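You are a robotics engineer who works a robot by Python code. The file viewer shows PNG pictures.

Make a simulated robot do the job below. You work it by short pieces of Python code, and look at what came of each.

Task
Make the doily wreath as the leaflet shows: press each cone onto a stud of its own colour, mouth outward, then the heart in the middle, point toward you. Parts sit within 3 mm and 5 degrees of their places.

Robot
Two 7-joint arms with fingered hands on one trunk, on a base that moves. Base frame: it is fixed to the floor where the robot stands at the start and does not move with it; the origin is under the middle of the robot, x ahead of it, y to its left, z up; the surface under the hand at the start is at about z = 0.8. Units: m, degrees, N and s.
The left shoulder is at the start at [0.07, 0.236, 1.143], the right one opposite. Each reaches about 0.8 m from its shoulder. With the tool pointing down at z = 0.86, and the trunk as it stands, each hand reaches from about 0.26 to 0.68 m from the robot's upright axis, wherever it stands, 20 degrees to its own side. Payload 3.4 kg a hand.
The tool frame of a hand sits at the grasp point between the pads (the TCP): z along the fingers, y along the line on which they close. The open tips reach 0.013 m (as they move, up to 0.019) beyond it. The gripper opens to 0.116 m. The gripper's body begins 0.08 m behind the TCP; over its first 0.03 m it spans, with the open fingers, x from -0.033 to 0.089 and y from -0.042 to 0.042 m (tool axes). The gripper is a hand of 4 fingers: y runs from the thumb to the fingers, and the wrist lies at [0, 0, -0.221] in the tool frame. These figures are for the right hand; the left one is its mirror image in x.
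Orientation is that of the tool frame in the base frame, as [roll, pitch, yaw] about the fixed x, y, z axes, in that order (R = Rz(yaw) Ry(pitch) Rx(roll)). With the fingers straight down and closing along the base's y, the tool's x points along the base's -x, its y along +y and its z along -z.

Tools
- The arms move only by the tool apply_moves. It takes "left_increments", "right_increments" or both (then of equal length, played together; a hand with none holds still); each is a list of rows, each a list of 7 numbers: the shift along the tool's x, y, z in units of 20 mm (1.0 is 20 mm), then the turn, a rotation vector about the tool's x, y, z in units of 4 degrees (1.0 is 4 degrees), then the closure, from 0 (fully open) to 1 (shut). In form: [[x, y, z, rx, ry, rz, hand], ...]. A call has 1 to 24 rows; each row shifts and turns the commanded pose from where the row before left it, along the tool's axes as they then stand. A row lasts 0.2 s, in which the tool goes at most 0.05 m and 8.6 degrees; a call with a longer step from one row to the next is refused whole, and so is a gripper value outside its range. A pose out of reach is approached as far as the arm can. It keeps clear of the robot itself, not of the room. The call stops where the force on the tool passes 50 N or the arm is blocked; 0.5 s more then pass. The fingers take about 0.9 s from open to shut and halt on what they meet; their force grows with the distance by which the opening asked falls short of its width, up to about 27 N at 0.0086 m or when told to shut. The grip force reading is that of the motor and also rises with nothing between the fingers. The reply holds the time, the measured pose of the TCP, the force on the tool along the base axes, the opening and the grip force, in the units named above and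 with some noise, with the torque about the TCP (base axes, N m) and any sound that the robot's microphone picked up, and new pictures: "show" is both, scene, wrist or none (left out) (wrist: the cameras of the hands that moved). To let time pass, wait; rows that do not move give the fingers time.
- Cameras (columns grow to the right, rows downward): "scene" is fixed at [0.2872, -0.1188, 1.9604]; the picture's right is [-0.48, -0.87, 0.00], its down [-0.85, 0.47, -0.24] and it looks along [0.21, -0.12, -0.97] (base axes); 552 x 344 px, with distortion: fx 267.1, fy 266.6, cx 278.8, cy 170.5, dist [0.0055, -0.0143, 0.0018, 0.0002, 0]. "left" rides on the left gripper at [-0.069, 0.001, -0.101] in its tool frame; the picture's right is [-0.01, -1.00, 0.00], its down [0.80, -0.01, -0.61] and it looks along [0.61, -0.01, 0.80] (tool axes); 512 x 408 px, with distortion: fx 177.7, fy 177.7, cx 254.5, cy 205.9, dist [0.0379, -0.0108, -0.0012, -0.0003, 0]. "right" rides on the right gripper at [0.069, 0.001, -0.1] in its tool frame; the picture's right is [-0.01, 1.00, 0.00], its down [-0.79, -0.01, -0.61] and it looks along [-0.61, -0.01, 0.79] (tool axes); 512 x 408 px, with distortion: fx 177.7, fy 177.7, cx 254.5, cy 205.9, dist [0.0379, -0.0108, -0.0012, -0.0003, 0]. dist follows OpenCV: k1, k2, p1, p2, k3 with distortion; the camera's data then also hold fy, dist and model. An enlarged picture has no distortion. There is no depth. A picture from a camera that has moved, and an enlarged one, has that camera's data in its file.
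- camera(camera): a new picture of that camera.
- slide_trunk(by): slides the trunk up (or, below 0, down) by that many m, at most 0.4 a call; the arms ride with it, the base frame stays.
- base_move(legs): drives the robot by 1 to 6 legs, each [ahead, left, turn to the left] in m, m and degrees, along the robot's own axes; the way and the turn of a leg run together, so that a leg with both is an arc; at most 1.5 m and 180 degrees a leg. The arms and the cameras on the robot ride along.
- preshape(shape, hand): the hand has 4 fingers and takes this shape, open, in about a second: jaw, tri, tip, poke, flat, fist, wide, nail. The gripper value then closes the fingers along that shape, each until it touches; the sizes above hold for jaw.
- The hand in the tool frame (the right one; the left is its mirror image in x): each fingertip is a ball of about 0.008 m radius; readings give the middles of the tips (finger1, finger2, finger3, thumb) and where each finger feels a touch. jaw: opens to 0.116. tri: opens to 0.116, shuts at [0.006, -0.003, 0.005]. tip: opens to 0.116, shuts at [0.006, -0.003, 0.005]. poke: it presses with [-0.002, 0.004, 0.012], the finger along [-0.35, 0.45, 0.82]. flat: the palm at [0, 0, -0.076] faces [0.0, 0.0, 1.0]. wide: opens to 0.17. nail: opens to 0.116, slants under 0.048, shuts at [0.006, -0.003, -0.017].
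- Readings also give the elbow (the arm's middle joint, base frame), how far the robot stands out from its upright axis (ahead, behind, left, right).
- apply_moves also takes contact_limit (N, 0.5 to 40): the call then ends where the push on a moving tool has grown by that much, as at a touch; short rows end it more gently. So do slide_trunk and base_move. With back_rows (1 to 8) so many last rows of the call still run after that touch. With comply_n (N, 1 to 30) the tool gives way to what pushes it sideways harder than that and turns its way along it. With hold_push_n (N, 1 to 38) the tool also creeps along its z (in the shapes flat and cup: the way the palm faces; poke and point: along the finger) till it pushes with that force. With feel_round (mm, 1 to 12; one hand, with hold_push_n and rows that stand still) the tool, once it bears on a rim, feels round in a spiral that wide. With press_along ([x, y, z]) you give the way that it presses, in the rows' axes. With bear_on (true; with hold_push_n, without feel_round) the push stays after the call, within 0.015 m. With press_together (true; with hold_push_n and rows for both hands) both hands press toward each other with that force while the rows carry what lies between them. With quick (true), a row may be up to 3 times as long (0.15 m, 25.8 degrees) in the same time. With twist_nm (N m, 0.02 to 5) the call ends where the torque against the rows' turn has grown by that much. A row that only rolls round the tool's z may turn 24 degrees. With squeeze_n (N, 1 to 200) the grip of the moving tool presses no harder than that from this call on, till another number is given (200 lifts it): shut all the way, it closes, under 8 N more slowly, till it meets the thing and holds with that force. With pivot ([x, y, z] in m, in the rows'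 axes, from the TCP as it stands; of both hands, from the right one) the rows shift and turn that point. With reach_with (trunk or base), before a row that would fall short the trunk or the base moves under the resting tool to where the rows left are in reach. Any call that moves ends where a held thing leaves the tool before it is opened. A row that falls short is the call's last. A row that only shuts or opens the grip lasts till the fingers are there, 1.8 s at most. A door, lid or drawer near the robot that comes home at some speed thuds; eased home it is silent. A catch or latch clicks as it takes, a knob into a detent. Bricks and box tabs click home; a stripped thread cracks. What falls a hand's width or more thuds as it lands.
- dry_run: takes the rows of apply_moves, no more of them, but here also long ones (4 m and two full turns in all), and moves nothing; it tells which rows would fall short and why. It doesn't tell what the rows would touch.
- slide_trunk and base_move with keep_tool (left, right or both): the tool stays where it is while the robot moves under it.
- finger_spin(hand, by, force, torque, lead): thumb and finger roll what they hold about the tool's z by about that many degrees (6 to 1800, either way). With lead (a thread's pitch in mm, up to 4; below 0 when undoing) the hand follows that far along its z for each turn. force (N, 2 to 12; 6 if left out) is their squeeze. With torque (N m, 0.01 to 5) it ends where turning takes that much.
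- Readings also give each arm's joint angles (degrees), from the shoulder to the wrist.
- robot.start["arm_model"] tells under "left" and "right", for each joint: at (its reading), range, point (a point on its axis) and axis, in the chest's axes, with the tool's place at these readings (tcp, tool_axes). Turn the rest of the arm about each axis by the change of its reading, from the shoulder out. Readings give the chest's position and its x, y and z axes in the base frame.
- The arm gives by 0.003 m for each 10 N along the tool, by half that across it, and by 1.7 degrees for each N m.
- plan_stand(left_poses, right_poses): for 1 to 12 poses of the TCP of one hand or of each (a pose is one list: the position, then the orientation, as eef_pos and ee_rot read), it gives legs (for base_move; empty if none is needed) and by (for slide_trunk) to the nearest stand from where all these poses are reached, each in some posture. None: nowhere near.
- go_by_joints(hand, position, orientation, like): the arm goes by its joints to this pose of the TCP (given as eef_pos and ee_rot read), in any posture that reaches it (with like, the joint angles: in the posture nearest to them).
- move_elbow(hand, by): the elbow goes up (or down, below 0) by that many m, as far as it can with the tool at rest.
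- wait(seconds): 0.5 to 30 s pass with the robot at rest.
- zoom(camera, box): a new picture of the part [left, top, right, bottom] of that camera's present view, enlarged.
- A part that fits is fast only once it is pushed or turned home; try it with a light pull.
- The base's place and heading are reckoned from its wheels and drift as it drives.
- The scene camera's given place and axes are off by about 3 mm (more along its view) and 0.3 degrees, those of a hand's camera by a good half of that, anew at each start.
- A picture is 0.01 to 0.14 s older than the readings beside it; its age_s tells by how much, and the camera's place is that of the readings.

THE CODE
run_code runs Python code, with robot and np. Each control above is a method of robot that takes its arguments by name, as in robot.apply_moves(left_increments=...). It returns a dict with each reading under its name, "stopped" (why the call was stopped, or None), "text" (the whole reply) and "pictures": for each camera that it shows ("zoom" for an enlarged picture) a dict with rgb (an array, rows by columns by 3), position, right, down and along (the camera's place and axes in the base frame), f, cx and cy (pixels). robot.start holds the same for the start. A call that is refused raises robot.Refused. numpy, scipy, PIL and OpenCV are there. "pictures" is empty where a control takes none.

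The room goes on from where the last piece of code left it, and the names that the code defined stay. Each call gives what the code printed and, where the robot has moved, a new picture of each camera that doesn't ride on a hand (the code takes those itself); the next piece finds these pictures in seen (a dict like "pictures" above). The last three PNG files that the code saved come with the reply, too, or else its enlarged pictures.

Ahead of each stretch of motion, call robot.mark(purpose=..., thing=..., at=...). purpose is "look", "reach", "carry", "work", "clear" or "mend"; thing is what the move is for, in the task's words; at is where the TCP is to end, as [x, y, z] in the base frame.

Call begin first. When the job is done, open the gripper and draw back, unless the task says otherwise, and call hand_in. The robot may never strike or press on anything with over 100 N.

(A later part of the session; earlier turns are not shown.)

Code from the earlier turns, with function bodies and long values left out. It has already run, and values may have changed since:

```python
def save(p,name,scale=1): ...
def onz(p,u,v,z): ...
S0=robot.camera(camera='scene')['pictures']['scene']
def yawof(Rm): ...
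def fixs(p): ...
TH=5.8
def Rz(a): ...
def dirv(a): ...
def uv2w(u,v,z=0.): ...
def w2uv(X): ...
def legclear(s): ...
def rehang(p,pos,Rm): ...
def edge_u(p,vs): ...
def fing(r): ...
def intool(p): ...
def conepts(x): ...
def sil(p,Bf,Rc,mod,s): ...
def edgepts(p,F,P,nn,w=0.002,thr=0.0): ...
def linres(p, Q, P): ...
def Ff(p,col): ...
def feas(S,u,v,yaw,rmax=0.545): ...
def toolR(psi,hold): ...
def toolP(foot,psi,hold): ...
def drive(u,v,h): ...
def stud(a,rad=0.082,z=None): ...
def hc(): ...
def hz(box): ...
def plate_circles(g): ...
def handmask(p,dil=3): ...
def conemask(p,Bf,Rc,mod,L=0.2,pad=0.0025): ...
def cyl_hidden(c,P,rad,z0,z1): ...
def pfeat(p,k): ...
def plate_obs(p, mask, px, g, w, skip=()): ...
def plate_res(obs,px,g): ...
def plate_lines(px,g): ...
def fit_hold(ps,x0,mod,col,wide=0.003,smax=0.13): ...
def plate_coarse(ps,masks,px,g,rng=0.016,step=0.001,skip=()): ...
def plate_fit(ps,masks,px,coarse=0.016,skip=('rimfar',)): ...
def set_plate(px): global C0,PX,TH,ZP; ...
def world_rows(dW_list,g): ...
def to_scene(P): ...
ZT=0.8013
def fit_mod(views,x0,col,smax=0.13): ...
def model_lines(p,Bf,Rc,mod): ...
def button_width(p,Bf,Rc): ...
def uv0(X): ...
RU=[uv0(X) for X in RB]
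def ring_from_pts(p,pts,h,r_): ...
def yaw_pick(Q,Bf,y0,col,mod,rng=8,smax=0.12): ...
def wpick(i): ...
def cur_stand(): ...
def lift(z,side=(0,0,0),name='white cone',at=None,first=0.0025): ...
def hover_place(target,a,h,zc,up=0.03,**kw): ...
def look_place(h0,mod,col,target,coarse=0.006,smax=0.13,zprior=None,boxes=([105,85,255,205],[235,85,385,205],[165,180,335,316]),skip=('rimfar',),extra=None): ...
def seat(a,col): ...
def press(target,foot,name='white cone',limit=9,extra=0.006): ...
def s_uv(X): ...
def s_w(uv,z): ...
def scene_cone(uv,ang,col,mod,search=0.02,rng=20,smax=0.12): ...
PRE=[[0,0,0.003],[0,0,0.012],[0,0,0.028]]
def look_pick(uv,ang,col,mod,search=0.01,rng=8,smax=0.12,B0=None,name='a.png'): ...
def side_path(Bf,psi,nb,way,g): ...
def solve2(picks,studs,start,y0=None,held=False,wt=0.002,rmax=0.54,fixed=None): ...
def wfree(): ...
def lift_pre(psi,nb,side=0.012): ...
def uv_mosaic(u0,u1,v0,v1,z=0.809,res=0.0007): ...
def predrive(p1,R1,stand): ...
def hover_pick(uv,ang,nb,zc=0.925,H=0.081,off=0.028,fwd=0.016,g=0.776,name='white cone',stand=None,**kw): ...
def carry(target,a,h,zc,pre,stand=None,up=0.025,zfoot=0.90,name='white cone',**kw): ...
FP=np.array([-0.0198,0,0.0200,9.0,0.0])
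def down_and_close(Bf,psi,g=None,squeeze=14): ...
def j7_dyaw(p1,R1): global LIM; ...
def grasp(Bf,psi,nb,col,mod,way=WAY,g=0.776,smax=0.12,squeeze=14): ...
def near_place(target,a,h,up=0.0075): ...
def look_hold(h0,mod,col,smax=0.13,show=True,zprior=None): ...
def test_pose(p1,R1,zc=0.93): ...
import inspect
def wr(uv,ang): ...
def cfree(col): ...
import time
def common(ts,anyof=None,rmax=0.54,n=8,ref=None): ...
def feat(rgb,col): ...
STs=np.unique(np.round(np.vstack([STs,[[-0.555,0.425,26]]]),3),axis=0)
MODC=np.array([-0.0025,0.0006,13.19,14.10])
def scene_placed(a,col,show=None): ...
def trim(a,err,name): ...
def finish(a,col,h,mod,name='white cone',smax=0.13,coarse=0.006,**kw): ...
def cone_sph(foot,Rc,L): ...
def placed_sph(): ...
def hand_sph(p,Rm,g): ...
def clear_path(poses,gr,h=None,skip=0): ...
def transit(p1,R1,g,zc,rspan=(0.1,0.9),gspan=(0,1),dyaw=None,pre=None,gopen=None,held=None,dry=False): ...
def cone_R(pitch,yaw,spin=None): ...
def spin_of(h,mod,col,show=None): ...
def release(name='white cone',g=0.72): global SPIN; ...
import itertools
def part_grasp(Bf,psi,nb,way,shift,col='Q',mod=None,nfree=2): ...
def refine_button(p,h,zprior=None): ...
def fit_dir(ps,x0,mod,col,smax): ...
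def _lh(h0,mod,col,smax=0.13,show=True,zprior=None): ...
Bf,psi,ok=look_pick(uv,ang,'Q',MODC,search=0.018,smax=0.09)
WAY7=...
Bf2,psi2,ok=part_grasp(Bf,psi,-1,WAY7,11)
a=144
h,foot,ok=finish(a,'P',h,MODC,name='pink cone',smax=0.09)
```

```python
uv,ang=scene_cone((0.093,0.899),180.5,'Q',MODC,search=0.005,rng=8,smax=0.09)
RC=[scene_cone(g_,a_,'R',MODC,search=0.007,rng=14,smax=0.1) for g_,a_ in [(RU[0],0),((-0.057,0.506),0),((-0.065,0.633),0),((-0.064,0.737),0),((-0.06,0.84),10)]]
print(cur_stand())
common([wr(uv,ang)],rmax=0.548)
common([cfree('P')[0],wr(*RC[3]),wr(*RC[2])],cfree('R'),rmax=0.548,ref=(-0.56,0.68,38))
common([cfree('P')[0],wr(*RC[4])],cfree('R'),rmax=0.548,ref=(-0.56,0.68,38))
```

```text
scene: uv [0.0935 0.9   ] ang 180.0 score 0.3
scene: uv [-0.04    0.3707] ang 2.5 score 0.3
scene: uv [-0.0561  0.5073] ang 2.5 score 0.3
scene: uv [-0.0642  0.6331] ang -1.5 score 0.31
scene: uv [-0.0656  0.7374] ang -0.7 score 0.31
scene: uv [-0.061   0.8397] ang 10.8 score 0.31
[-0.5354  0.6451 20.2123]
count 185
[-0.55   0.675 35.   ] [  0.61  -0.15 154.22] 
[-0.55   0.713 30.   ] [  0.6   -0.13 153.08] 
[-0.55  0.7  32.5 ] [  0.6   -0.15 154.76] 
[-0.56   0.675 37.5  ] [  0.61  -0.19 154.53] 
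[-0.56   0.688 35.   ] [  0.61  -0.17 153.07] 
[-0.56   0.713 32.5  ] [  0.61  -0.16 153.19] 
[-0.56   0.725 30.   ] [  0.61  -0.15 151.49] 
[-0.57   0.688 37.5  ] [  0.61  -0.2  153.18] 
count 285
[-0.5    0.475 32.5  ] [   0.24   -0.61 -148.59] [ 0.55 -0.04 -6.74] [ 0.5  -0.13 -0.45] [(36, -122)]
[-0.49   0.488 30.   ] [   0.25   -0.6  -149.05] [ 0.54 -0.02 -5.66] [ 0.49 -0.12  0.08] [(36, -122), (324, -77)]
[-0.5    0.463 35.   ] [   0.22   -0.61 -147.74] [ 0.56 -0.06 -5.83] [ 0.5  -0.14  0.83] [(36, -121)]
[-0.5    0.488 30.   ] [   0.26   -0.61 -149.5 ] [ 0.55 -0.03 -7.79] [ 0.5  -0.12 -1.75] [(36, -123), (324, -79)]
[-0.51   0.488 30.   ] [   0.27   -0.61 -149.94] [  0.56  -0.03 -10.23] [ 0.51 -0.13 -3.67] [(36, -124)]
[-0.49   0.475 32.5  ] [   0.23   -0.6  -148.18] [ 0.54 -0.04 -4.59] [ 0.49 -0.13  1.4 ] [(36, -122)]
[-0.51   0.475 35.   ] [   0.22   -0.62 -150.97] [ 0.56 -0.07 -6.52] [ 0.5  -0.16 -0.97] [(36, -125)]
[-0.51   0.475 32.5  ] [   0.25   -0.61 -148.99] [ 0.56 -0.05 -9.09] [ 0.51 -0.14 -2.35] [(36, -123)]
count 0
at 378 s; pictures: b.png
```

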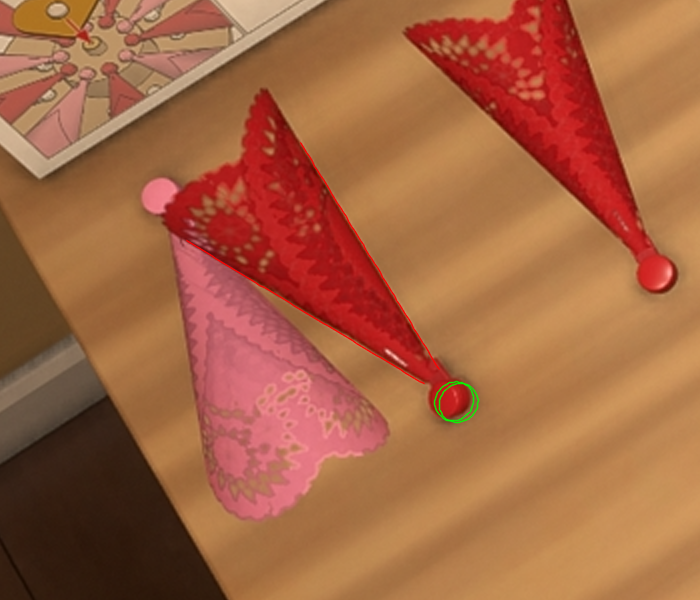

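```python
S=fixs(S0); z=fixs(robot.zoom(camera='scene',box=[60,65,240,190])['pictures']['zoom']); save(z,'a.png',2); print(z['rgb'].shape)
for zz_ in (0.9,0.95,1.0,1.05,1.1):
    A=s_uv(onz(S,192,72,zz_)); B_=s_uv(onz(S,88,107,zz_)); print(zz_,A,B_)
print(s_uv(onz(S,137,178,0.803)),s_uv(onz(S,225,130,0.803)))
```

```text
(347, 552, 3)
0.9 [0.4076 0.4995] [0.516  0.9588]
0.95 [0.3689 0.5043] [0.4721 0.9419]
1.0 [0.3301 0.5092] [0.4283 0.9251]
1.05 [0.2914 0.514 ] [0.3844 0.9082]
1.1 [0.2526 0.5188] [0.3405 0.8913]
[0.1567 0.9606] [0.1284 0.5204]
at 378 s; pictures: a.png
```

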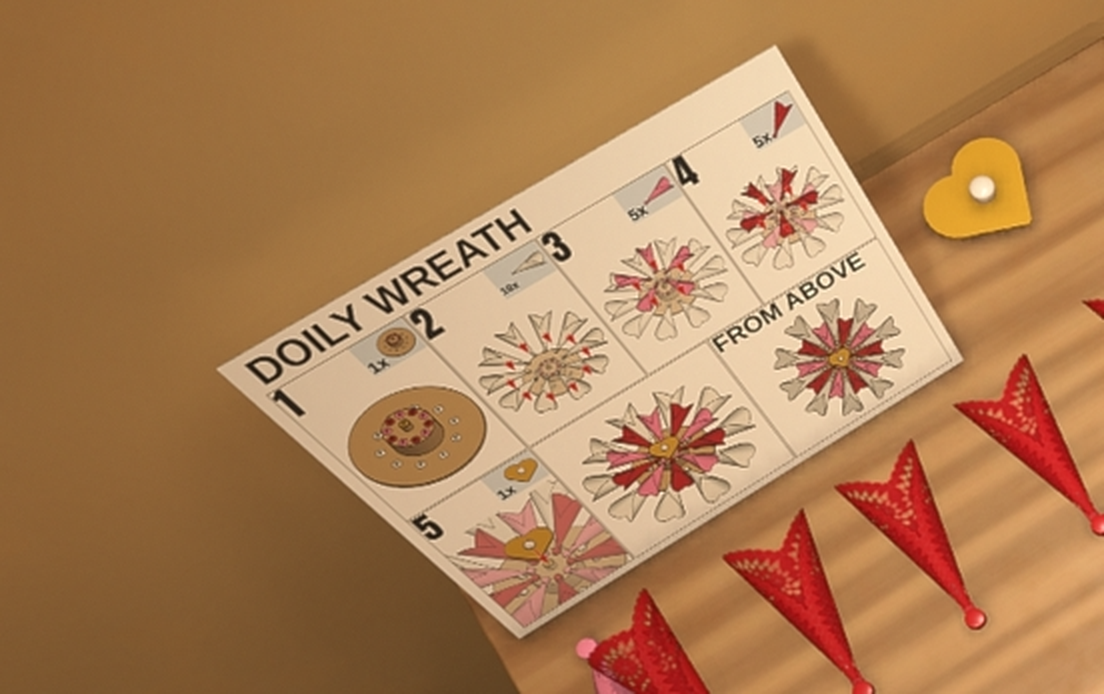

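```python
for zz_ in (0.95,1.0,1.05,1.1): print(zz_,s_uv(onz(z,777/2,45/2,zz_)),s_uv(onz(z,217/2,369/2,zz_)))
print(s_uv(onz(z,519/2,638/2,0.803)),s_uv(onz(z,962/2,360/2,0.803)))
stand=(-0.57,0.725,36); print(legclear(stand))
psi=ang+TH; B=uv2w(uv[0],uv[1],ZT); p1,R1=toolP(B-0.038*dirv(psi+90)-0.01*dirv(psi)+[0,0,0.1],psi,FP),toolR(psi,FP)
pp,Rp=predrive(p1,R1,stand); print(w2uv(pp),w2uv(pp+Rp@[-0.019,0,0.005]),yawof(Rp)-TH)
```

```text
0.95 [0.3719 0.511 ] [0.3705 0.9861]
1.0 [0.333  0.5155] [0.3316 0.967 ]
1.05 [0.2941 0.52  ] [0.2928 0.948 ]
1.1 [0.2552 0.5245] [0.254  0.9289]
[0.1328 0.9428] [0.1337 0.5229]
0.08717486015534329
[0.1488 0.6729 0.918 ] [0.1676 0.6676 0.916 ] 164.21233021041002
at 378 s; pictures: none, as the robot has not moved
```

```python
r=release('pink cone',g=0.75)
r=hover_pick(uv,ang,+1,H=0.108,off=0.033,fwd=0.010,pre=PRE,zc=0.965,name='pink cone',stand=stand)
Bf,psi,ok=look_pick(uv,ang,'Q',MODC,search=0.02,smax=0.09); print(ok)
```

```text
t 380.0 pos [0.685, -0.6714, 0.8791] rot [179.8, 10.7, 147.9] F [0.8, 0.0, 0.1] gap 0.0291 gf 0.1 q [53.7, 110.9, -79.9, 73.6, -73.5, 60.5, 107.2] stop None
   > right joints allow a turn about the tool's z of: [60.0, -280.0]
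   tips [[0.019, 0.0217, 0.005], [-0.0189, 0.0225, 0.0049], [-0.0189, -0.0227, 0.0044], [0.0192, -0.023, 0.0047]] touch None
turn 20 [  89.   19.  -87.   44. -100.   87.  151.] 0.0
clear [ 3  4 12 24 39 60 77 61 59 60 72 97 99 99 99 99 99 99 99 99]
20 rows; every row is in reach
t 385.4 pos [0.8494, -0.0332, 0.9234] rot [-179.7, 9.2, 167.4] F [0.0, 0.8, -1.0] gap 0.0271 gf 0.1 q [77.0, 17.6, -57.9, 48.1, -126.7, 96.9, 148.6] stop None
   > right joints allow a turn about the tool's z of: [30.0, -320.0]
base [0.1314, -0.0049, 38.7] wanted [ 0.1297 -0.0128] 39.18766978958998
t 387.1 pos [0.7655, 0.2305, 0.9225] rot [-179.7, 9.2, -177.0] F [0.4, -0.5, 0.1] gap 0.0271 gf 0.1 q [77.1, 17.6, -57.8, 48.1, -126.6, 97.0, 148.5] stop None
button [0.7778 0.1977 0.8013] uv [0.0888 0.8992] r 8.15 n 48 yaw rel 180.8
True
at 387 s; pictures: scene, a.png
```

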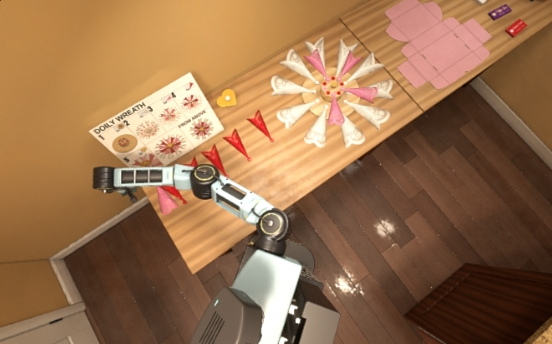

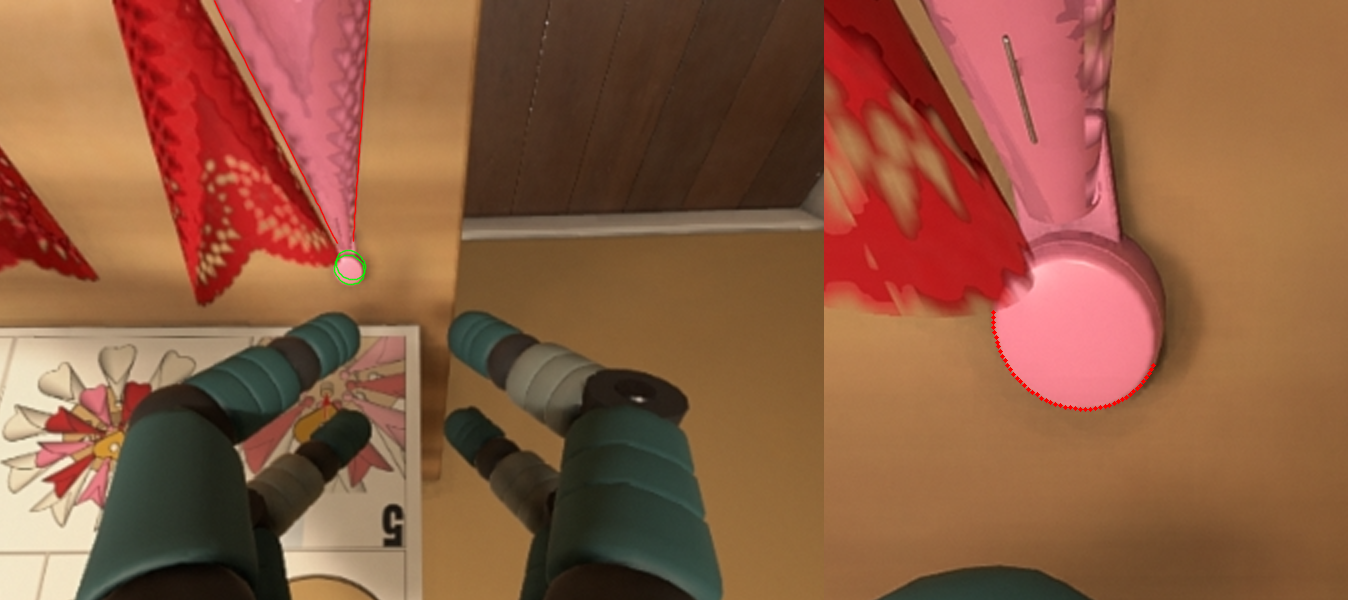

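```python
WAY8=[(-33,95,10,21),(-34,72,7,21),(-34,52,4,21),(-31,39,3,21),(-24,32,2,21),(-17,30.5,1,21),(-11,30,0,21),(-6,29,0,21),(-2,25,0,21),(0,19,0,21),(0,15,0,21)]
Bf2,psi2,ok=part_grasp(Bf,psi,+1,WAY8,0,nfree=4); print(ok)
if ok:
    r=down_and_close(Bf2,psi2)
    h=look_hold(FP+[0.001,0,0,0,0],MODC,'Q',smax=0.09); print(spin_of(h,MODC,'P'))
```

```text
t 388.4 pos [0.7581, 0.2257, 0.8475] rot [180.0, 8.7, -176.1] F [-0.2, 0.5, -0.8] gap 0.0271 gf 0.0 q [69.4, 18.7, -59.5, 49.9, -127.5, 89.7, 149.4] stop None
   > right joints allow a turn about the tool's z of: [30.0, -320.0]
t 391.3 pos [0.7558, 0.1936, 0.8221] rot [180.0, 8.7, -176.1] F [-0.5, 0.5, 0.4] gap 0.0279 gf 0.1 q [63.9, 26.0, -59.2, 59.9, -127.0, 89.0, 151.5] stop None
   > right joints allow a turn about the tool's z of: [20.0, -330.0]
   tips [[0.019, 0.0209, 0.0037], [-0.0188, 0.0215, 0.0059], [-0.018, -0.0213, 0.0046], [0.0191, -0.0212, 0.0035]] touch None
button [0.7692 0.192  0.8013] uv [0.0799 0.8939] r 7.95 n 48 yaw rel 181.2
True
t 393.4 pos [0.7465, 0.1921, 0.8177] rot [-179.9, 9.3, -175.6] F [-0.8, 0.0, 0.7] gap 0.0254 gf 0.1 q [62.2, 27.5, -59.5, 64.1, -127.5, 88.9, 153.4] stop stopped in row 5 (right hand): the force on the tool changed by as much as was asked; the commanded pose now lies on the row's line, as far along as the tool got
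   > right_touch: [[0.0234, 0.0236, 0.0142], -, -, [0.0235, -0.0232, 0.0143]]
   > right joints allow a turn about the tool's z of: [20.0, -330.0]
   > stopped in row 5 (right hand): the force on the tool changed by as much as was asked; the commanded pose now lies on the row's line, as far along as the tool got
   touch z 0.8177 planned 0.818
t 394.9 pos [0.7466, 0.1921, 0.8179] rot [180.0, 9.4, -175.6] F [0.0, -0.4, 2.6] gap 0.0148 gf 9.2 q [62.2, 27.5, -59.6, 64.2, -127.6, 88.9, 153.5] stop None
   > right_touch: [[0.0198, 0.0119, 0.0033], [-0.019, 0.0069, 0.011], [-0.0188, -0.0046, 0.011], [0.0199, -0.0112, 0.0025]]
   > right joints allow a turn about the tool's z of: [20.0, -330.0]
   tips [[0.019, 0.0183, 0.0046], [-0.0196, 0.0076, 0.0039], [-0.0188, -0.0055, 0.0056], [0.0197, -0.0182, 0.0036]] touch [[0.0198, 0.0119, 0.0033], [-0.019, 0.0069, 0.011], [-0.0188, -0.0046, 0.011], [0.0199, -0.0112, 0.0025]]
hold [-0.0209  0.002   0.0212  9.3988  0.8805] 0.11 [-0.91  0.14] edge 0.47 seam 0.065 width 16.25 ok False z by width 0.0207
(np.float64(-0.8), np.float64(0.212), array([0.27, 0.3 ]))
at 395 s; pictures: scene, b.png, a.png
```

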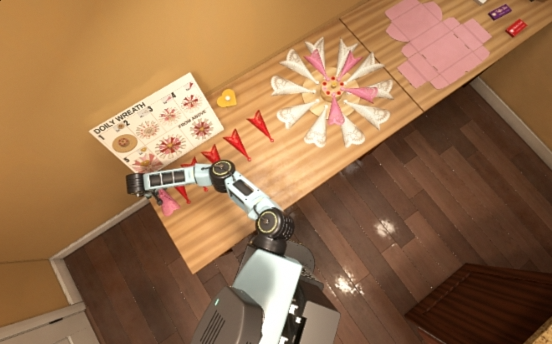

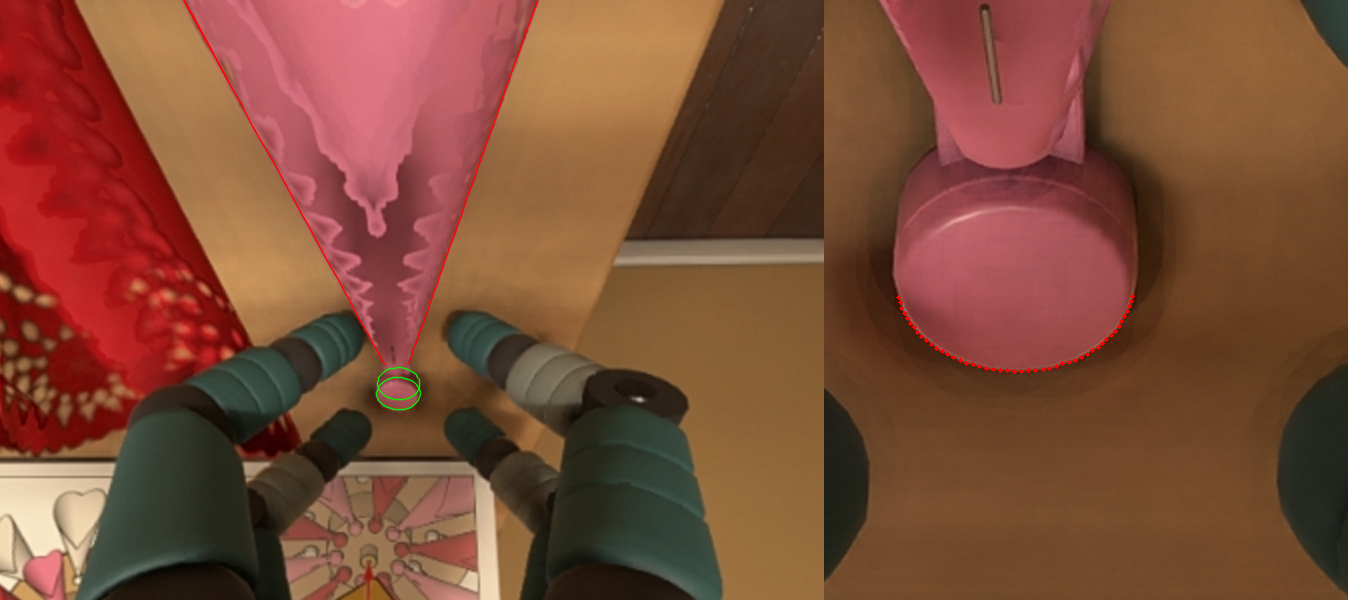

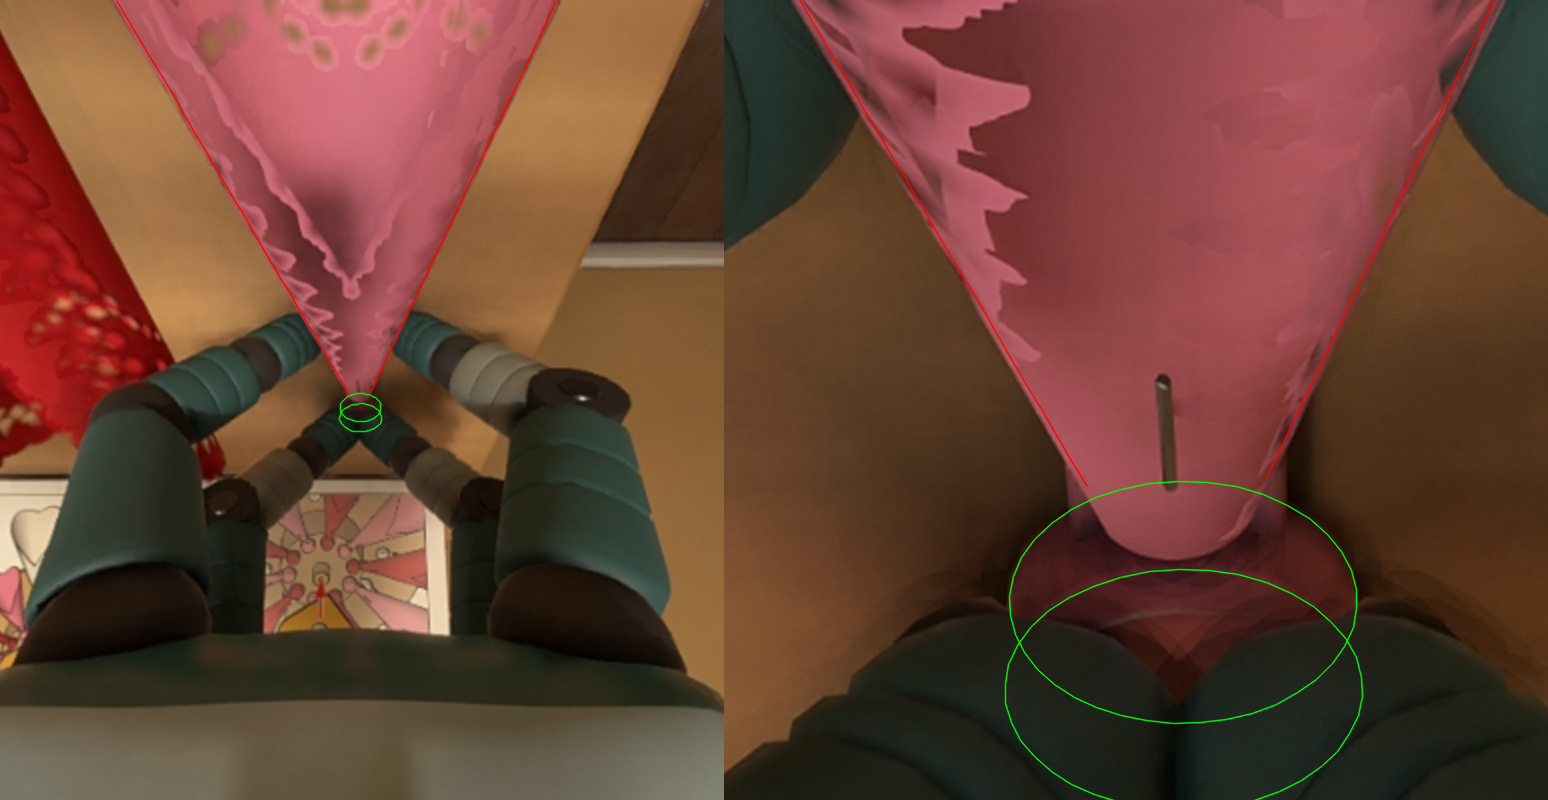

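```python
def clear_path(poses,gr,h=None,skip=0):
    C,Rr=placed_sph(); out=[]
    for (p,Rm),g in list(zip(poses,gr))[skip:]:
        c,r_=hand_sph(p,Rm,min(g,0.83) if h is not None else g)
        c=np.vstack([c,p+np.array([[0.07,0,-0.1],[0,0,-0.11]])@Rm.T]); r_=np.r_[r_,0.03,0.05]
        if h is not None: c2,r2=cone_sph(p+Rm@h[:3],Rm@cone_R(*h[3:]),0.15); c=np.vstack([c,c2]); r_=np.r_[r_,r2]
        q=np.array([w2uv(x) for x in c]); e=np.array([0.545,0,0.839]); o=np.array([0.133,0,0.801]); t=np.clip((q-o)@e,0,0.3); near=o+np.outer(t,e); near[:,1]=np.clip(q[:,1],0.52,0.945)
        out.append(min((np.linalg.norm(c[:,None]-C[None],axis=2)-r_[:,None]-Rr[None]).min(),(np.linalg.norm(q-near,axis=1)-r_).min()))
    return np.round(np.array(out)*1000).astype(int)
def drive_clear(p1,R1,stand,g,h=None):
    s0=cur_stand(); b=uv2w(stand[0],stand[1]); A=Rz(-(stand[2]+TH)); l=A@(p1-b); Rl=A@R1; ps=[]
    for t in np.linspace(0,1,12):
        s=s0+(np.array(stand)-s0)*t; ps.append((uv2w(s[0],s[1])+Rz(s[2]+TH)@l,Rz(s[2]+TH)@Rl))
    return np.minimum(clear_path(ps,[g]*12,h),99),round(min(legclear(s0+(np.array(stand)-s0)*t) for t in np.linspace(0,1,12)),3)
a=72; stand=(-0.49,0.485,30); tg=seat(a,'P'); psi_=a+TH
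print(drive_clear(toolP(np.r_[tg[:2],0.91],psi_,h),toolR(psi_,h),stand,1.0,h))
r=carry(tg,a,h,0.955,lift_pre(psi2,+1,0.010),stand=stand,zfoot=0.91,name='pink cone',held=h)
h,foot,Rc=look_place(h,MODC,'P',lambda:seat(a,'P'),coarse=0.025,smax=0.09); print(spin_of(h,MODC,'P'))
```

```text
(array([50, 32, 19, 11, 10, 11, 14, 18, 22, 32, 46, 48]), np.float64(0.081))
turn 255 [  53.  119.  -69.  101.  -83.   81. -146.] 0.0
clear [50 54 65 79 90 99 99 99 99 99 99 99 99 99 99 99 99 99 99 99 99 99 95 90 87 85 85 87 90 95 99 99 99 99 90 81 71 52]
38 rows; every row is in reach
t 404.4 pos [0.7006, -0.3422, 0.9279] rot [-179.7, 9.4, 79.9] F [0.2, -0.5, 0.4] gap 0.0128 gf 6.2 q [53.6, 118.7, -68.5, 101.2, -83.4, 81.3, -145.7] stop None
   > right_touch: [[0.0202, 0.012, 0.0026], -, -, [0.0196, -0.0109, 0.0051]]
   > right joints allow a turn about the tool's z of: [320.0, -20.0]
base [0.216, -0.2485, 32.7] wanted [ 0.223 -0.248] 33.18766978958998
t 406.8 pos [0.7533, -0.6407, 0.9275] rot [-179.8, 9.2, 74.2] F [0.3, 0.2, 0.5] gap 0.0127 gf 6.2 q [53.6, 118.6, -68.5, 101.1, -83.4, 81.3, -145.6] stop None
   > right_touch: [[0.0208, 0.0129, 0.0035], -, -, [0.0195, -0.0109, 0.0037]]
   tips [[0.0192, 0.018, 0.0037], [-0.0195, 0.0056, 0.0044], [-0.0182, -0.0051, 0.0035], [0.0181, -0.0175, 0.0037]] touch [[0.0208, 0.0129, 0.0035], None, None, [0.0195, -0.0109, 0.0037]]
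hold [-0.0182  0.002   0.0206 11.2209  0.5109] 0.15 [0.44 0.25] edge 0.35 seam 0.102 width 16.35 ok False z by width 0.0216
plate [ 0.7355 -0.712   0.81    2.9173] 0.042 40 moved [-3.7 -7.  -0.2]
foot - stud (along, left, up) mm [10.22 -0.3  47.12] cone yaw rel plate 71.7 pitch 2.0 roll 0.3
(np.float64(-0.2), np.float64(0.153), array([-0.06,  0.14]))
at 407 s; pictures: scene, a.png
```

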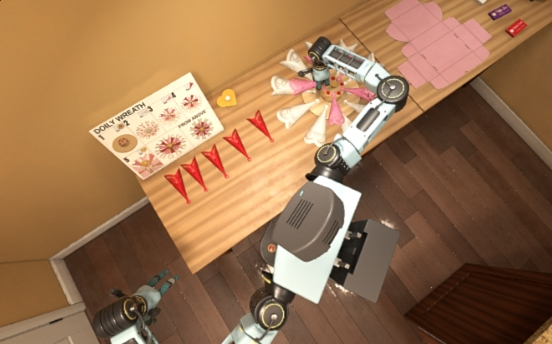

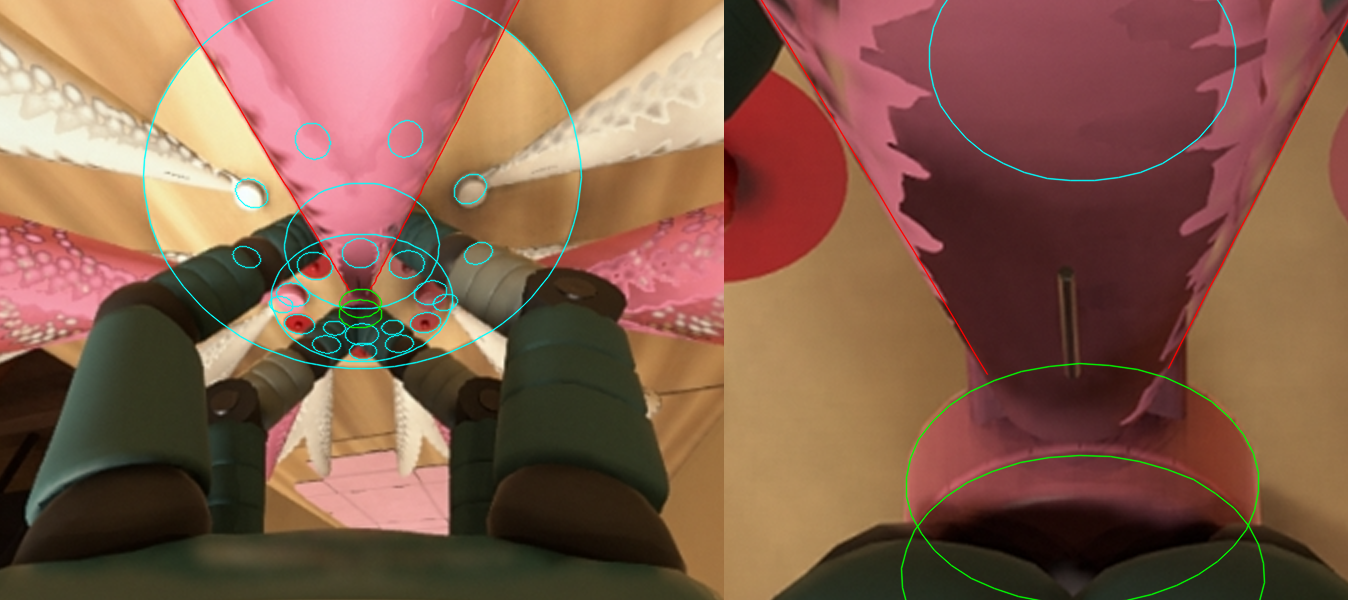

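```python
h,foot,ok=finish(a,'P',h,MODC,name='pink cone',smax=0.09)
save(uv_mosaic(-0.12,0.16,0.3,0.99,res=0.0005),'m.png')
```

```text
t 407.7 pos [0.7513, -0.6498, 0.8903] rot [-180.0, 11.4, 74.2] F [0.6, 0.5, -0.6] gap 0.0125 gf 6.6 q [51.2, 116.7, -73.3, 100.4, -86.3, 75.4, -144.5] stop None
   > right_touch: [[0.0201, 0.0121, 0.0043], -, -, [0.0206, -0.01, 0.0039]]
   > right joints allow a turn about the tool's z of: [310.0, -20.0]
hold [-0.018   0.002   0.0212 11.2482  0.5929] 0.12 [-0.86  0.01] edge 0.31 seam 0.099 width 16.73 ok True z by width 0.0223
plate [ 0.7355 -0.7114  0.8114  2.7663] 0.055 105 moved [0.  0.7 1.4]
foot - stud (along, left, up) mm [-0.3  -0.82  8.75] cone yaw rel plate 72.0 pitch -0.2 roll 0.1
t 408.8 pos [0.7506, -0.6502, 0.8877] rot [179.9, 11.4, 74.2] F [0.2, 0.4, -0.3] gap 0.0133 gf 6.6 q [51.1, 116.9, -73.8, 100.8, -86.3, 74.8, -144.2] stop None
   > right_touch: [[0.0198, 0.0118, 0.0043], -, -, [0.0196, -0.0114, 0.0029]]
   > right joints allow a turn about the tool's z of: [310.0, -20.0]
hold [-0.0178  0.0018  0.021  11.411   0.454 ] 0.12 [-0.95 -0.02] edge 0.30 seam 0.089 width 16.75 ok True z by width 0.0218
plate [ 0.7368 -0.7118  0.8113  2.729 ] 0.061 119 moved [ 1.3 -0.4 -0. ]
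foot - stud (along, left, up) mm [-0.55  1.24  6.32] cone yaw rel plate 71.9 pitch 0.0 roll -0.0
t 411.2 pos [0.7504, -0.6491, 0.8806] rot [179.5, 11.8, 74.2] F [-2.6, -1.9, 2.2] gap 0.0125 gf 13.7 q [50.4, 116.2, -74.1, 100.9, -87.2, 73.7, -143.3] stop stopped in row 10 (right hand): the force on the tool changed by as much as was asked; the commanded pose now lies on the row's line, as far along as the tool got
   > right_touch: [[0.0201, 0.0122, 0.0039], -, -, [0.0202, -0.0112, 0.0033]]
   > right joints allow a turn about the tool's z of: [310.0, -20.0]
   > heard: snap
   > stopped in row 10 (right hand): the force on the tool changed by as much as was asked; the commanded pose now lies on the row's line, as far along as the tool got
   tips [[0.0191, 0.0163, 0.0036], [-0.0195, 0.0056, 0.0044], [-0.0182, -0.0051, 0.0035], [0.0188, -0.0151, 0.0046]] touch [[0.0201, 0.0122, 0.0039], None, None, [0.0202, -0.0112, 0.0033]]
SNAP True
hold [-0.0179  0.002   0.0206 11.2039  0.49  ] 0.11 [-0.77  0.04] edge 0.35 seam 0.096 width 16.82 ok False z by width 0.0203
plate [ 0.7355 -0.7113  0.8108  2.8698] 0.059 100 moved [-1.3  0.5 -0.6]
foot - stud (along, left, up) mm [ 0.19 -0.09  0.41] cone yaw rel plate 71.9 pitch -0.6 roll -0.4
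at 411 s; pictures: scene, a.png, m.png
```

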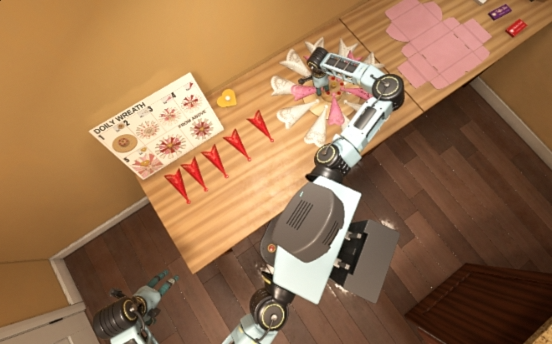

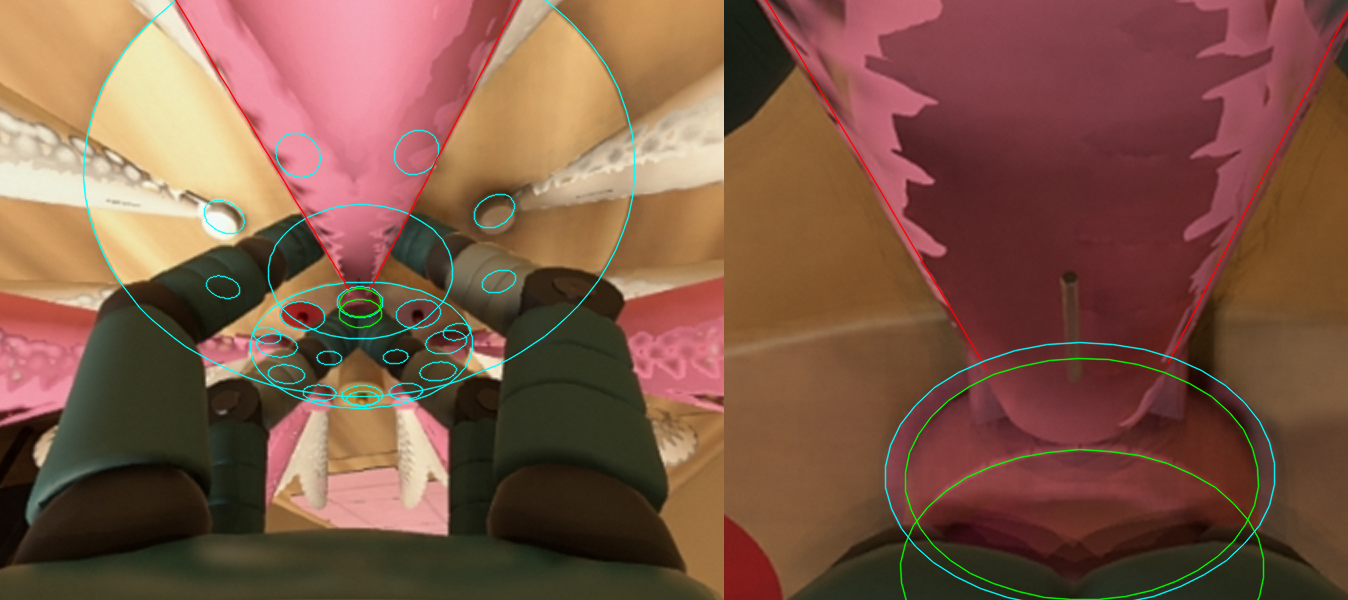

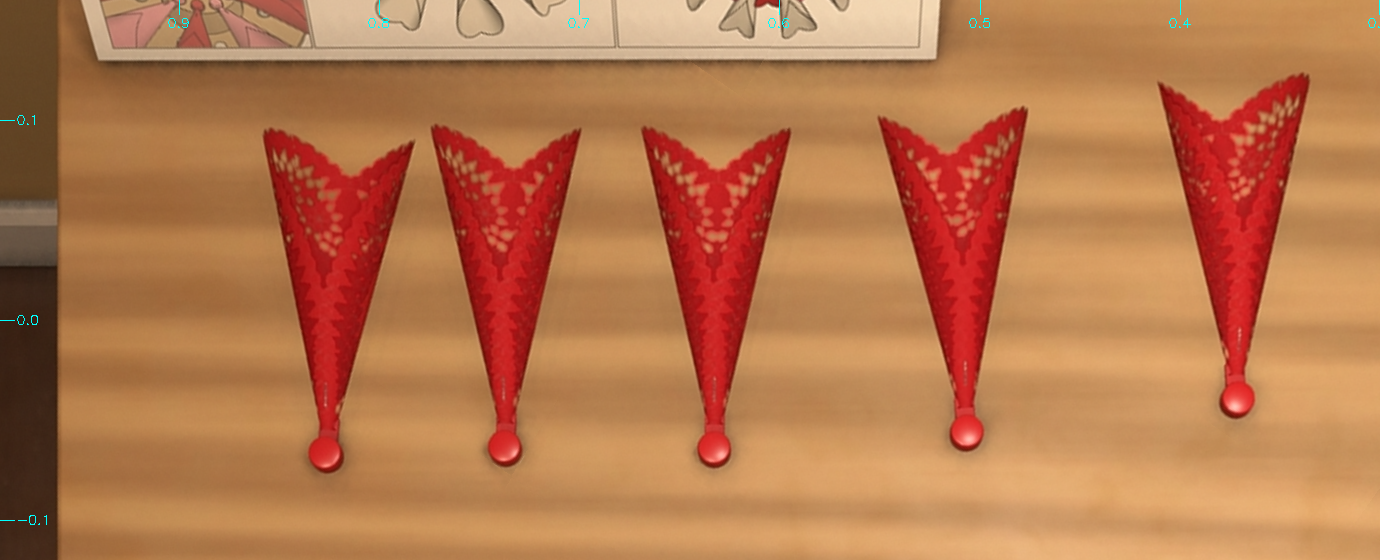

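```python
RC=[scene_cone(g_,a_,'R',MODC,search=0.007,rng=10,smax=0.1) for g_,a_ in [(RU[0],0),((-0.057,0.506),0),((-0.065,0.633),0),((-0.064,0.737),0),((-0.067,0.827),-4)]]
STs=np.unique(np.round(np.vstack([STs,[(u,v,hh) for u in (-0.52,-0.48,-0.44) for v in (0.35,0.4,0.45,0.5,0.525,0.55,0.575) for hh in (20,25,30,35) if legclear((u,v,hh))>0.075]]),3),axis=0)
res_=[]; t0=time.time()
for perm in itertools.permutations(range(5)):
    if perm[0] in (0,): continue
    res_.append((solve3([wr(*RC[i]) for i in perm],cfree('R'),cur_stand(),rmax=0.552,quiet=True),perm))
print(sorted(res_)[:8],time.time()-t0)
for c,perm in sorted(res_)[:3]:
    print(perm); solve3([wr(*RC[i]) for i in perm],cfree('R'),cur_stand(),rmax=0.552)
```

```text
scene: uv [-0.0393  0.3718] ang 2.0 score 0.3
scene: uv [-0.0561  0.5073] ang 2.5 score 0.3
scene: uv [-0.0642  0.6331] ang -1.5 score 0.31
scene: uv [-0.0656  0.7374] ang -0.8 score 0.31
scene: uv [-0.0686  0.8274] ang -4.0 score 0.31
[(np.float64(2.25), (3, 2, 4, 0, 1)), (np.float64(2.25), (3, 2, 4, 1, 0)), (np.float64(2.26), (2, 3, 4, 0, 1)), (np.float64(2.26), (2, 3, 4, 1, 0)), (np.float64(2.29), (2, 4, 3, 0, 1)), (np.float64(2.29), (2, 4, 3, 1, 0)), (np.float64(2.29), (3, 4, 2, 0, 1)), (np.float64(2.29), (3, 4, 2, 1, 0))] 23.407567262649536
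(3, 2, 4, 0, 1)
cost 2.25
pick [-0.5   0.49 29.83] [ 0.54 -0.03 -6.96] -> stud 36 [-0.5   0.49 29.83] [   0.28   -0.66 -123.33]
pick [-0.5   0.49 29.83] [ 0.49 -0.12 -1.05] -> stud 324 [-0.5   0.49 29.83] [  0.23  -0.76 -78.59]
pick [-0.48  0.5  35.  ] [ 0.57 -0.   -6.05] -> stud 252 [-0.54  0.35 25.  ] [ 0.28 -0.62 24.57]
pick [-0.54  0.35 25.  ] [  0.51  -0.21 -22.68] -> stud 108 [-0.54  0.35 25.  ] [   0.35   -0.45 -154.52]
pick [-0.54  0.35 25.  ] [  0.56  -0.08 -19.46] -> stud 180 [-0.54  0.35 25.  ] [  0.25  -0.5  119.15]
(3, 2, 4, 1, 0)
cost 2.25
pick [-0.5   0.49 29.83] [ 0.54 -0.03 -6.96] -> stud 36 [-0.5   0.49 29.83] [   0.28   -0.66 -123.33]
pick [-0.5   0.49 29.83] [ 0.49 -0.12 -1.05] -> stud 324 [-0.5   0.49 29.83] [  0.23  -0.76 -78.59]
pick [-0.48  0.5  35.  ] [ 0.57 -0.   -6.05] -> stud 252 [-0.54  0.35 25.  ] [ 0.28 -0.62 24.57]
pick [-0.54  0.35 25.  ] [  0.56  -0.08 -19.46] -> stud 108 [-0.54  0.35 25.  ] [   0.35   -0.45 -154.52]
pick [-0.54  0.35 25.  ] [  0.51  -0.21 -22.68] -> stud 180 [-0.54  0.35 25.  ] [  0.25  -0.5  119.15]
(2, 3, 4, 0, 1)
cost 2.26
pick [-0.5   0.49 29.83] [ 0.49 -0.12 -1.05] -> stud 36 [-0.5   0.49 29.83] [   0.28   -0.66 -123.33]
pick [-0.5   0.49 29.83] [ 0.54 -0.03 -6.96] -> stud 324 [-0.5   0.49 29.83] [  0.23  -0.76 -78.59]
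pick [-0.48  0.5  35.  ] [ 0.57 -0.   -6.05] -> stud 252 [-0.54  0.35 25.  ] [ 0.28 -0.62 24.57]
pick [-0.54  0.35 25.  ] [  0.51  -0.21 -22.68] -> stud 108 [-0.54  0.35 25.  ] [   0.35   -0.45 -154.52]
pick [-0.54  0.35 25.  ] [  0.56  -0.08 -19.46] -> stud 180 [-0.54  0.35 25.  ] [  0.25  -0.5  119.15]
at 411 s; pictures: b.png
```

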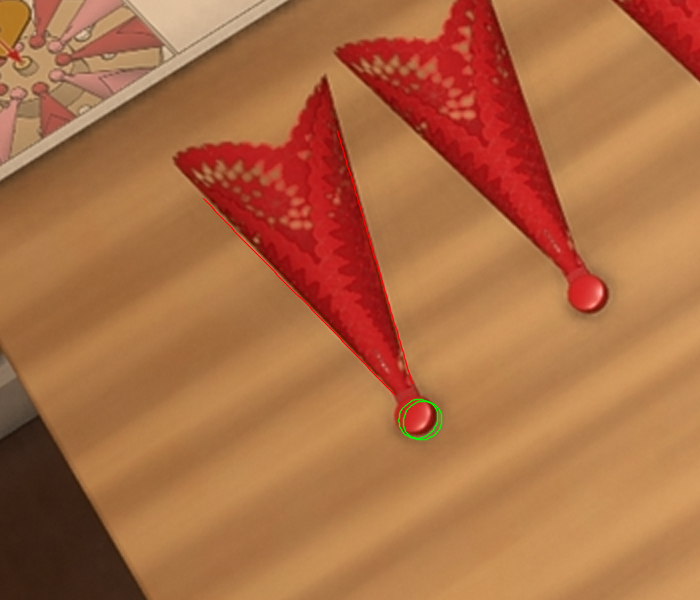

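```python
uv,ang=RC[3]
r=release('pink cone',g=0.75)
r=hover_pick(uv,ang,0,H=0.08,off=0.0,fwd=0.012,pre=PRE,zc=0.955,name='red cone')
Bf,psi,ok=look_pick(uv,ang,'R',MODC,search=0.015,smax=0.09); print(ok)
```

```text
t 412.8 pos [0.7509, -0.6489, 0.8813] rot [179.8, 11.1, 74.3] F [-1.1, 0.0, 0.0] gap 0.0274 gf 0.1 q [50.6, 116.3, -74.2, 100.6, -86.4, 73.7, -144.0] stop None
   > right joints allow a turn about the tool's z of: [310.0, -20.0]
   tips [[0.0185, 0.0227, 0.0054], [-0.0189, 0.021, 0.0046], [-0.0189, -0.0235, 0.0047], [0.0195, -0.0225, 0.0052]] touch None
turn -72 [ 84.  10. -85.  66. -88.  92.  -4.] 0.0
clear [ 3  4 13 21 18 11 27 46 53 65 90 99 99 99 99 99 99 99 99 99]
20 rows; every row is in reach
t 418.1 pos [0.6414, 0.0212, 0.8929] rot [179.9, 9.1, 2.2] F [-0.5, -0.5, 0.3] gap 0.0254 gf 0.0 q [80.7, 11.2, -81.3, 68.2, -92.0, 93.4, -2.7] stop None
   > right joints allow a turn about the tool's z of: [170.0, -160.0]
button [0.6346 0.0213 0.8013] uv [-0.0641  0.7368] r 8.01 n 48 yaw rel -1.5
True
at 418 s; pictures: scene, a.png
```

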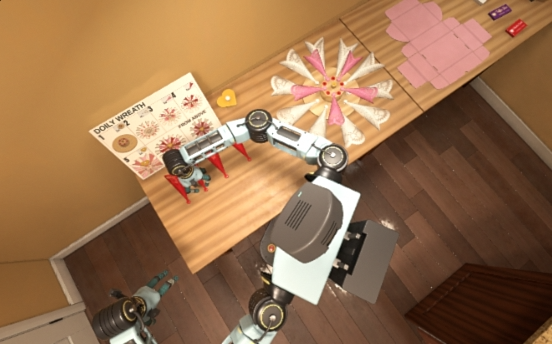

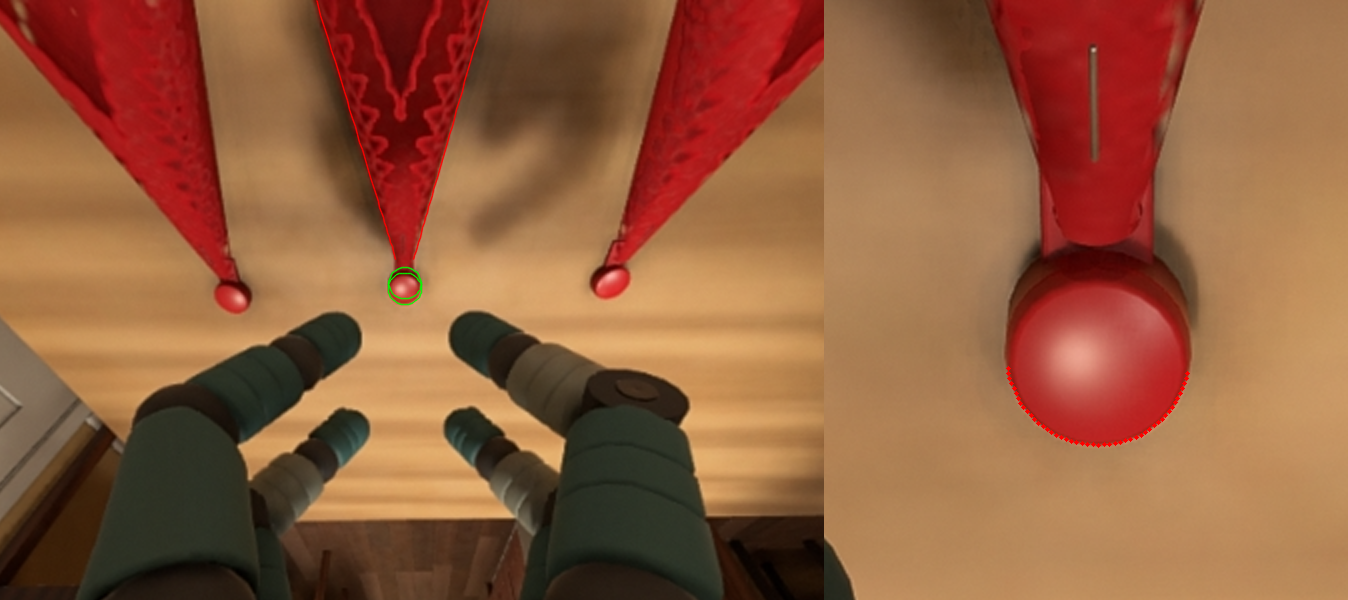

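```python
WAY0=[(0,76,9),(0,56,4),(0,36,1),(0,22,0),(0,15,0)]
r=grasp(Bf,psi,0,'R',MODC,way=WAY0,smax=0.09)
h=look_hold(FP+[0.001,0,0,0,0],MODC,'R',smax=0.09); print(spin_of(h,MODC,'R'))
```

```text
t 419.5 pos [0.6582, 0.0238, 0.8276] rot [-179.9, 9.0, 1.2] F [-0.8, 0.1, -0.4] gap 0.0254 gf 0.1 q [75.6, 8.8, -84.3, 59.6, -95.2, 86.7, -8.2] stop None
   > right joints allow a turn about the tool's z of: [180.0, -160.0]
   tips [[0.0193, 0.0212, 0.0052], [-0.0189, 0.021, 0.0046], [-0.019, -0.0219, 0.0053], [0.019, -0.021, 0.0047]] touch None
button [0.6332 0.0206 0.8013] uv [-0.0655  0.7361] r 7.89 n 48 yaw rel -1.7
t 421.0 pos [0.6577, 0.0192, 0.8181] rot [-179.8, 8.9, 1.4] F [-0.5, 0.0, -0.9] gap 0.027 gf 0.0 q [74.6, 9.5, -84.8, 60.7, -95.7, 85.6, -7.8] stop stopped in row 5 (right hand): the force on the tool changed by as much as was asked; the commanded pose now lies on the row's line, as far along as the tool got
   > right joints allow a turn about the tool's z of: [180.0, -160.0]
   > stopped in row 5 (right hand): the force on the tool changed by as much as was asked; the commanded pose now lies on the row's line, as far along as the tool got
   touch z 0.8181 planned 0.818
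t 422.5 pos [0.6563, 0.019, 0.8189] rot [-179.8, 8.9, 1.4] F [-1.2, 0.0, -0.6] gap 0.0151 gf 0.4 q [74.7, 9.6, -84.8, 61.1, -95.7, 85.8, -7.6] stop None
   > right_touch: [[0.0193, 0.0107, 0.004], -, -, [0.0199, -0.0123, 0.003]]
   > right joints allow a turn about the tool's z of: [180.0, -160.0]
   tips [[0.0193, 0.0181, 0.0042], [-0.0192, 0.0067, 0.0047], [-0.0193, -0.0059, 0.0052], [0.0192, -0.0194, 0.004]] touch [[0.0193, 0.0107, 0.004], None, None, [0.0199, -0.0123, 0.003]]
hold [-0.0202  0.0012  0.0214  9.4184  0.5548] 0.25 [-0.55  0.51] edge 0.45 seam 0.028 width 16.32 ok False z by width 0.0213
(np.float64(-1.2), np.float64(0.388), array([0.03, 0.21]))
at 423 s; pictures: scene, b.png, a.png
```

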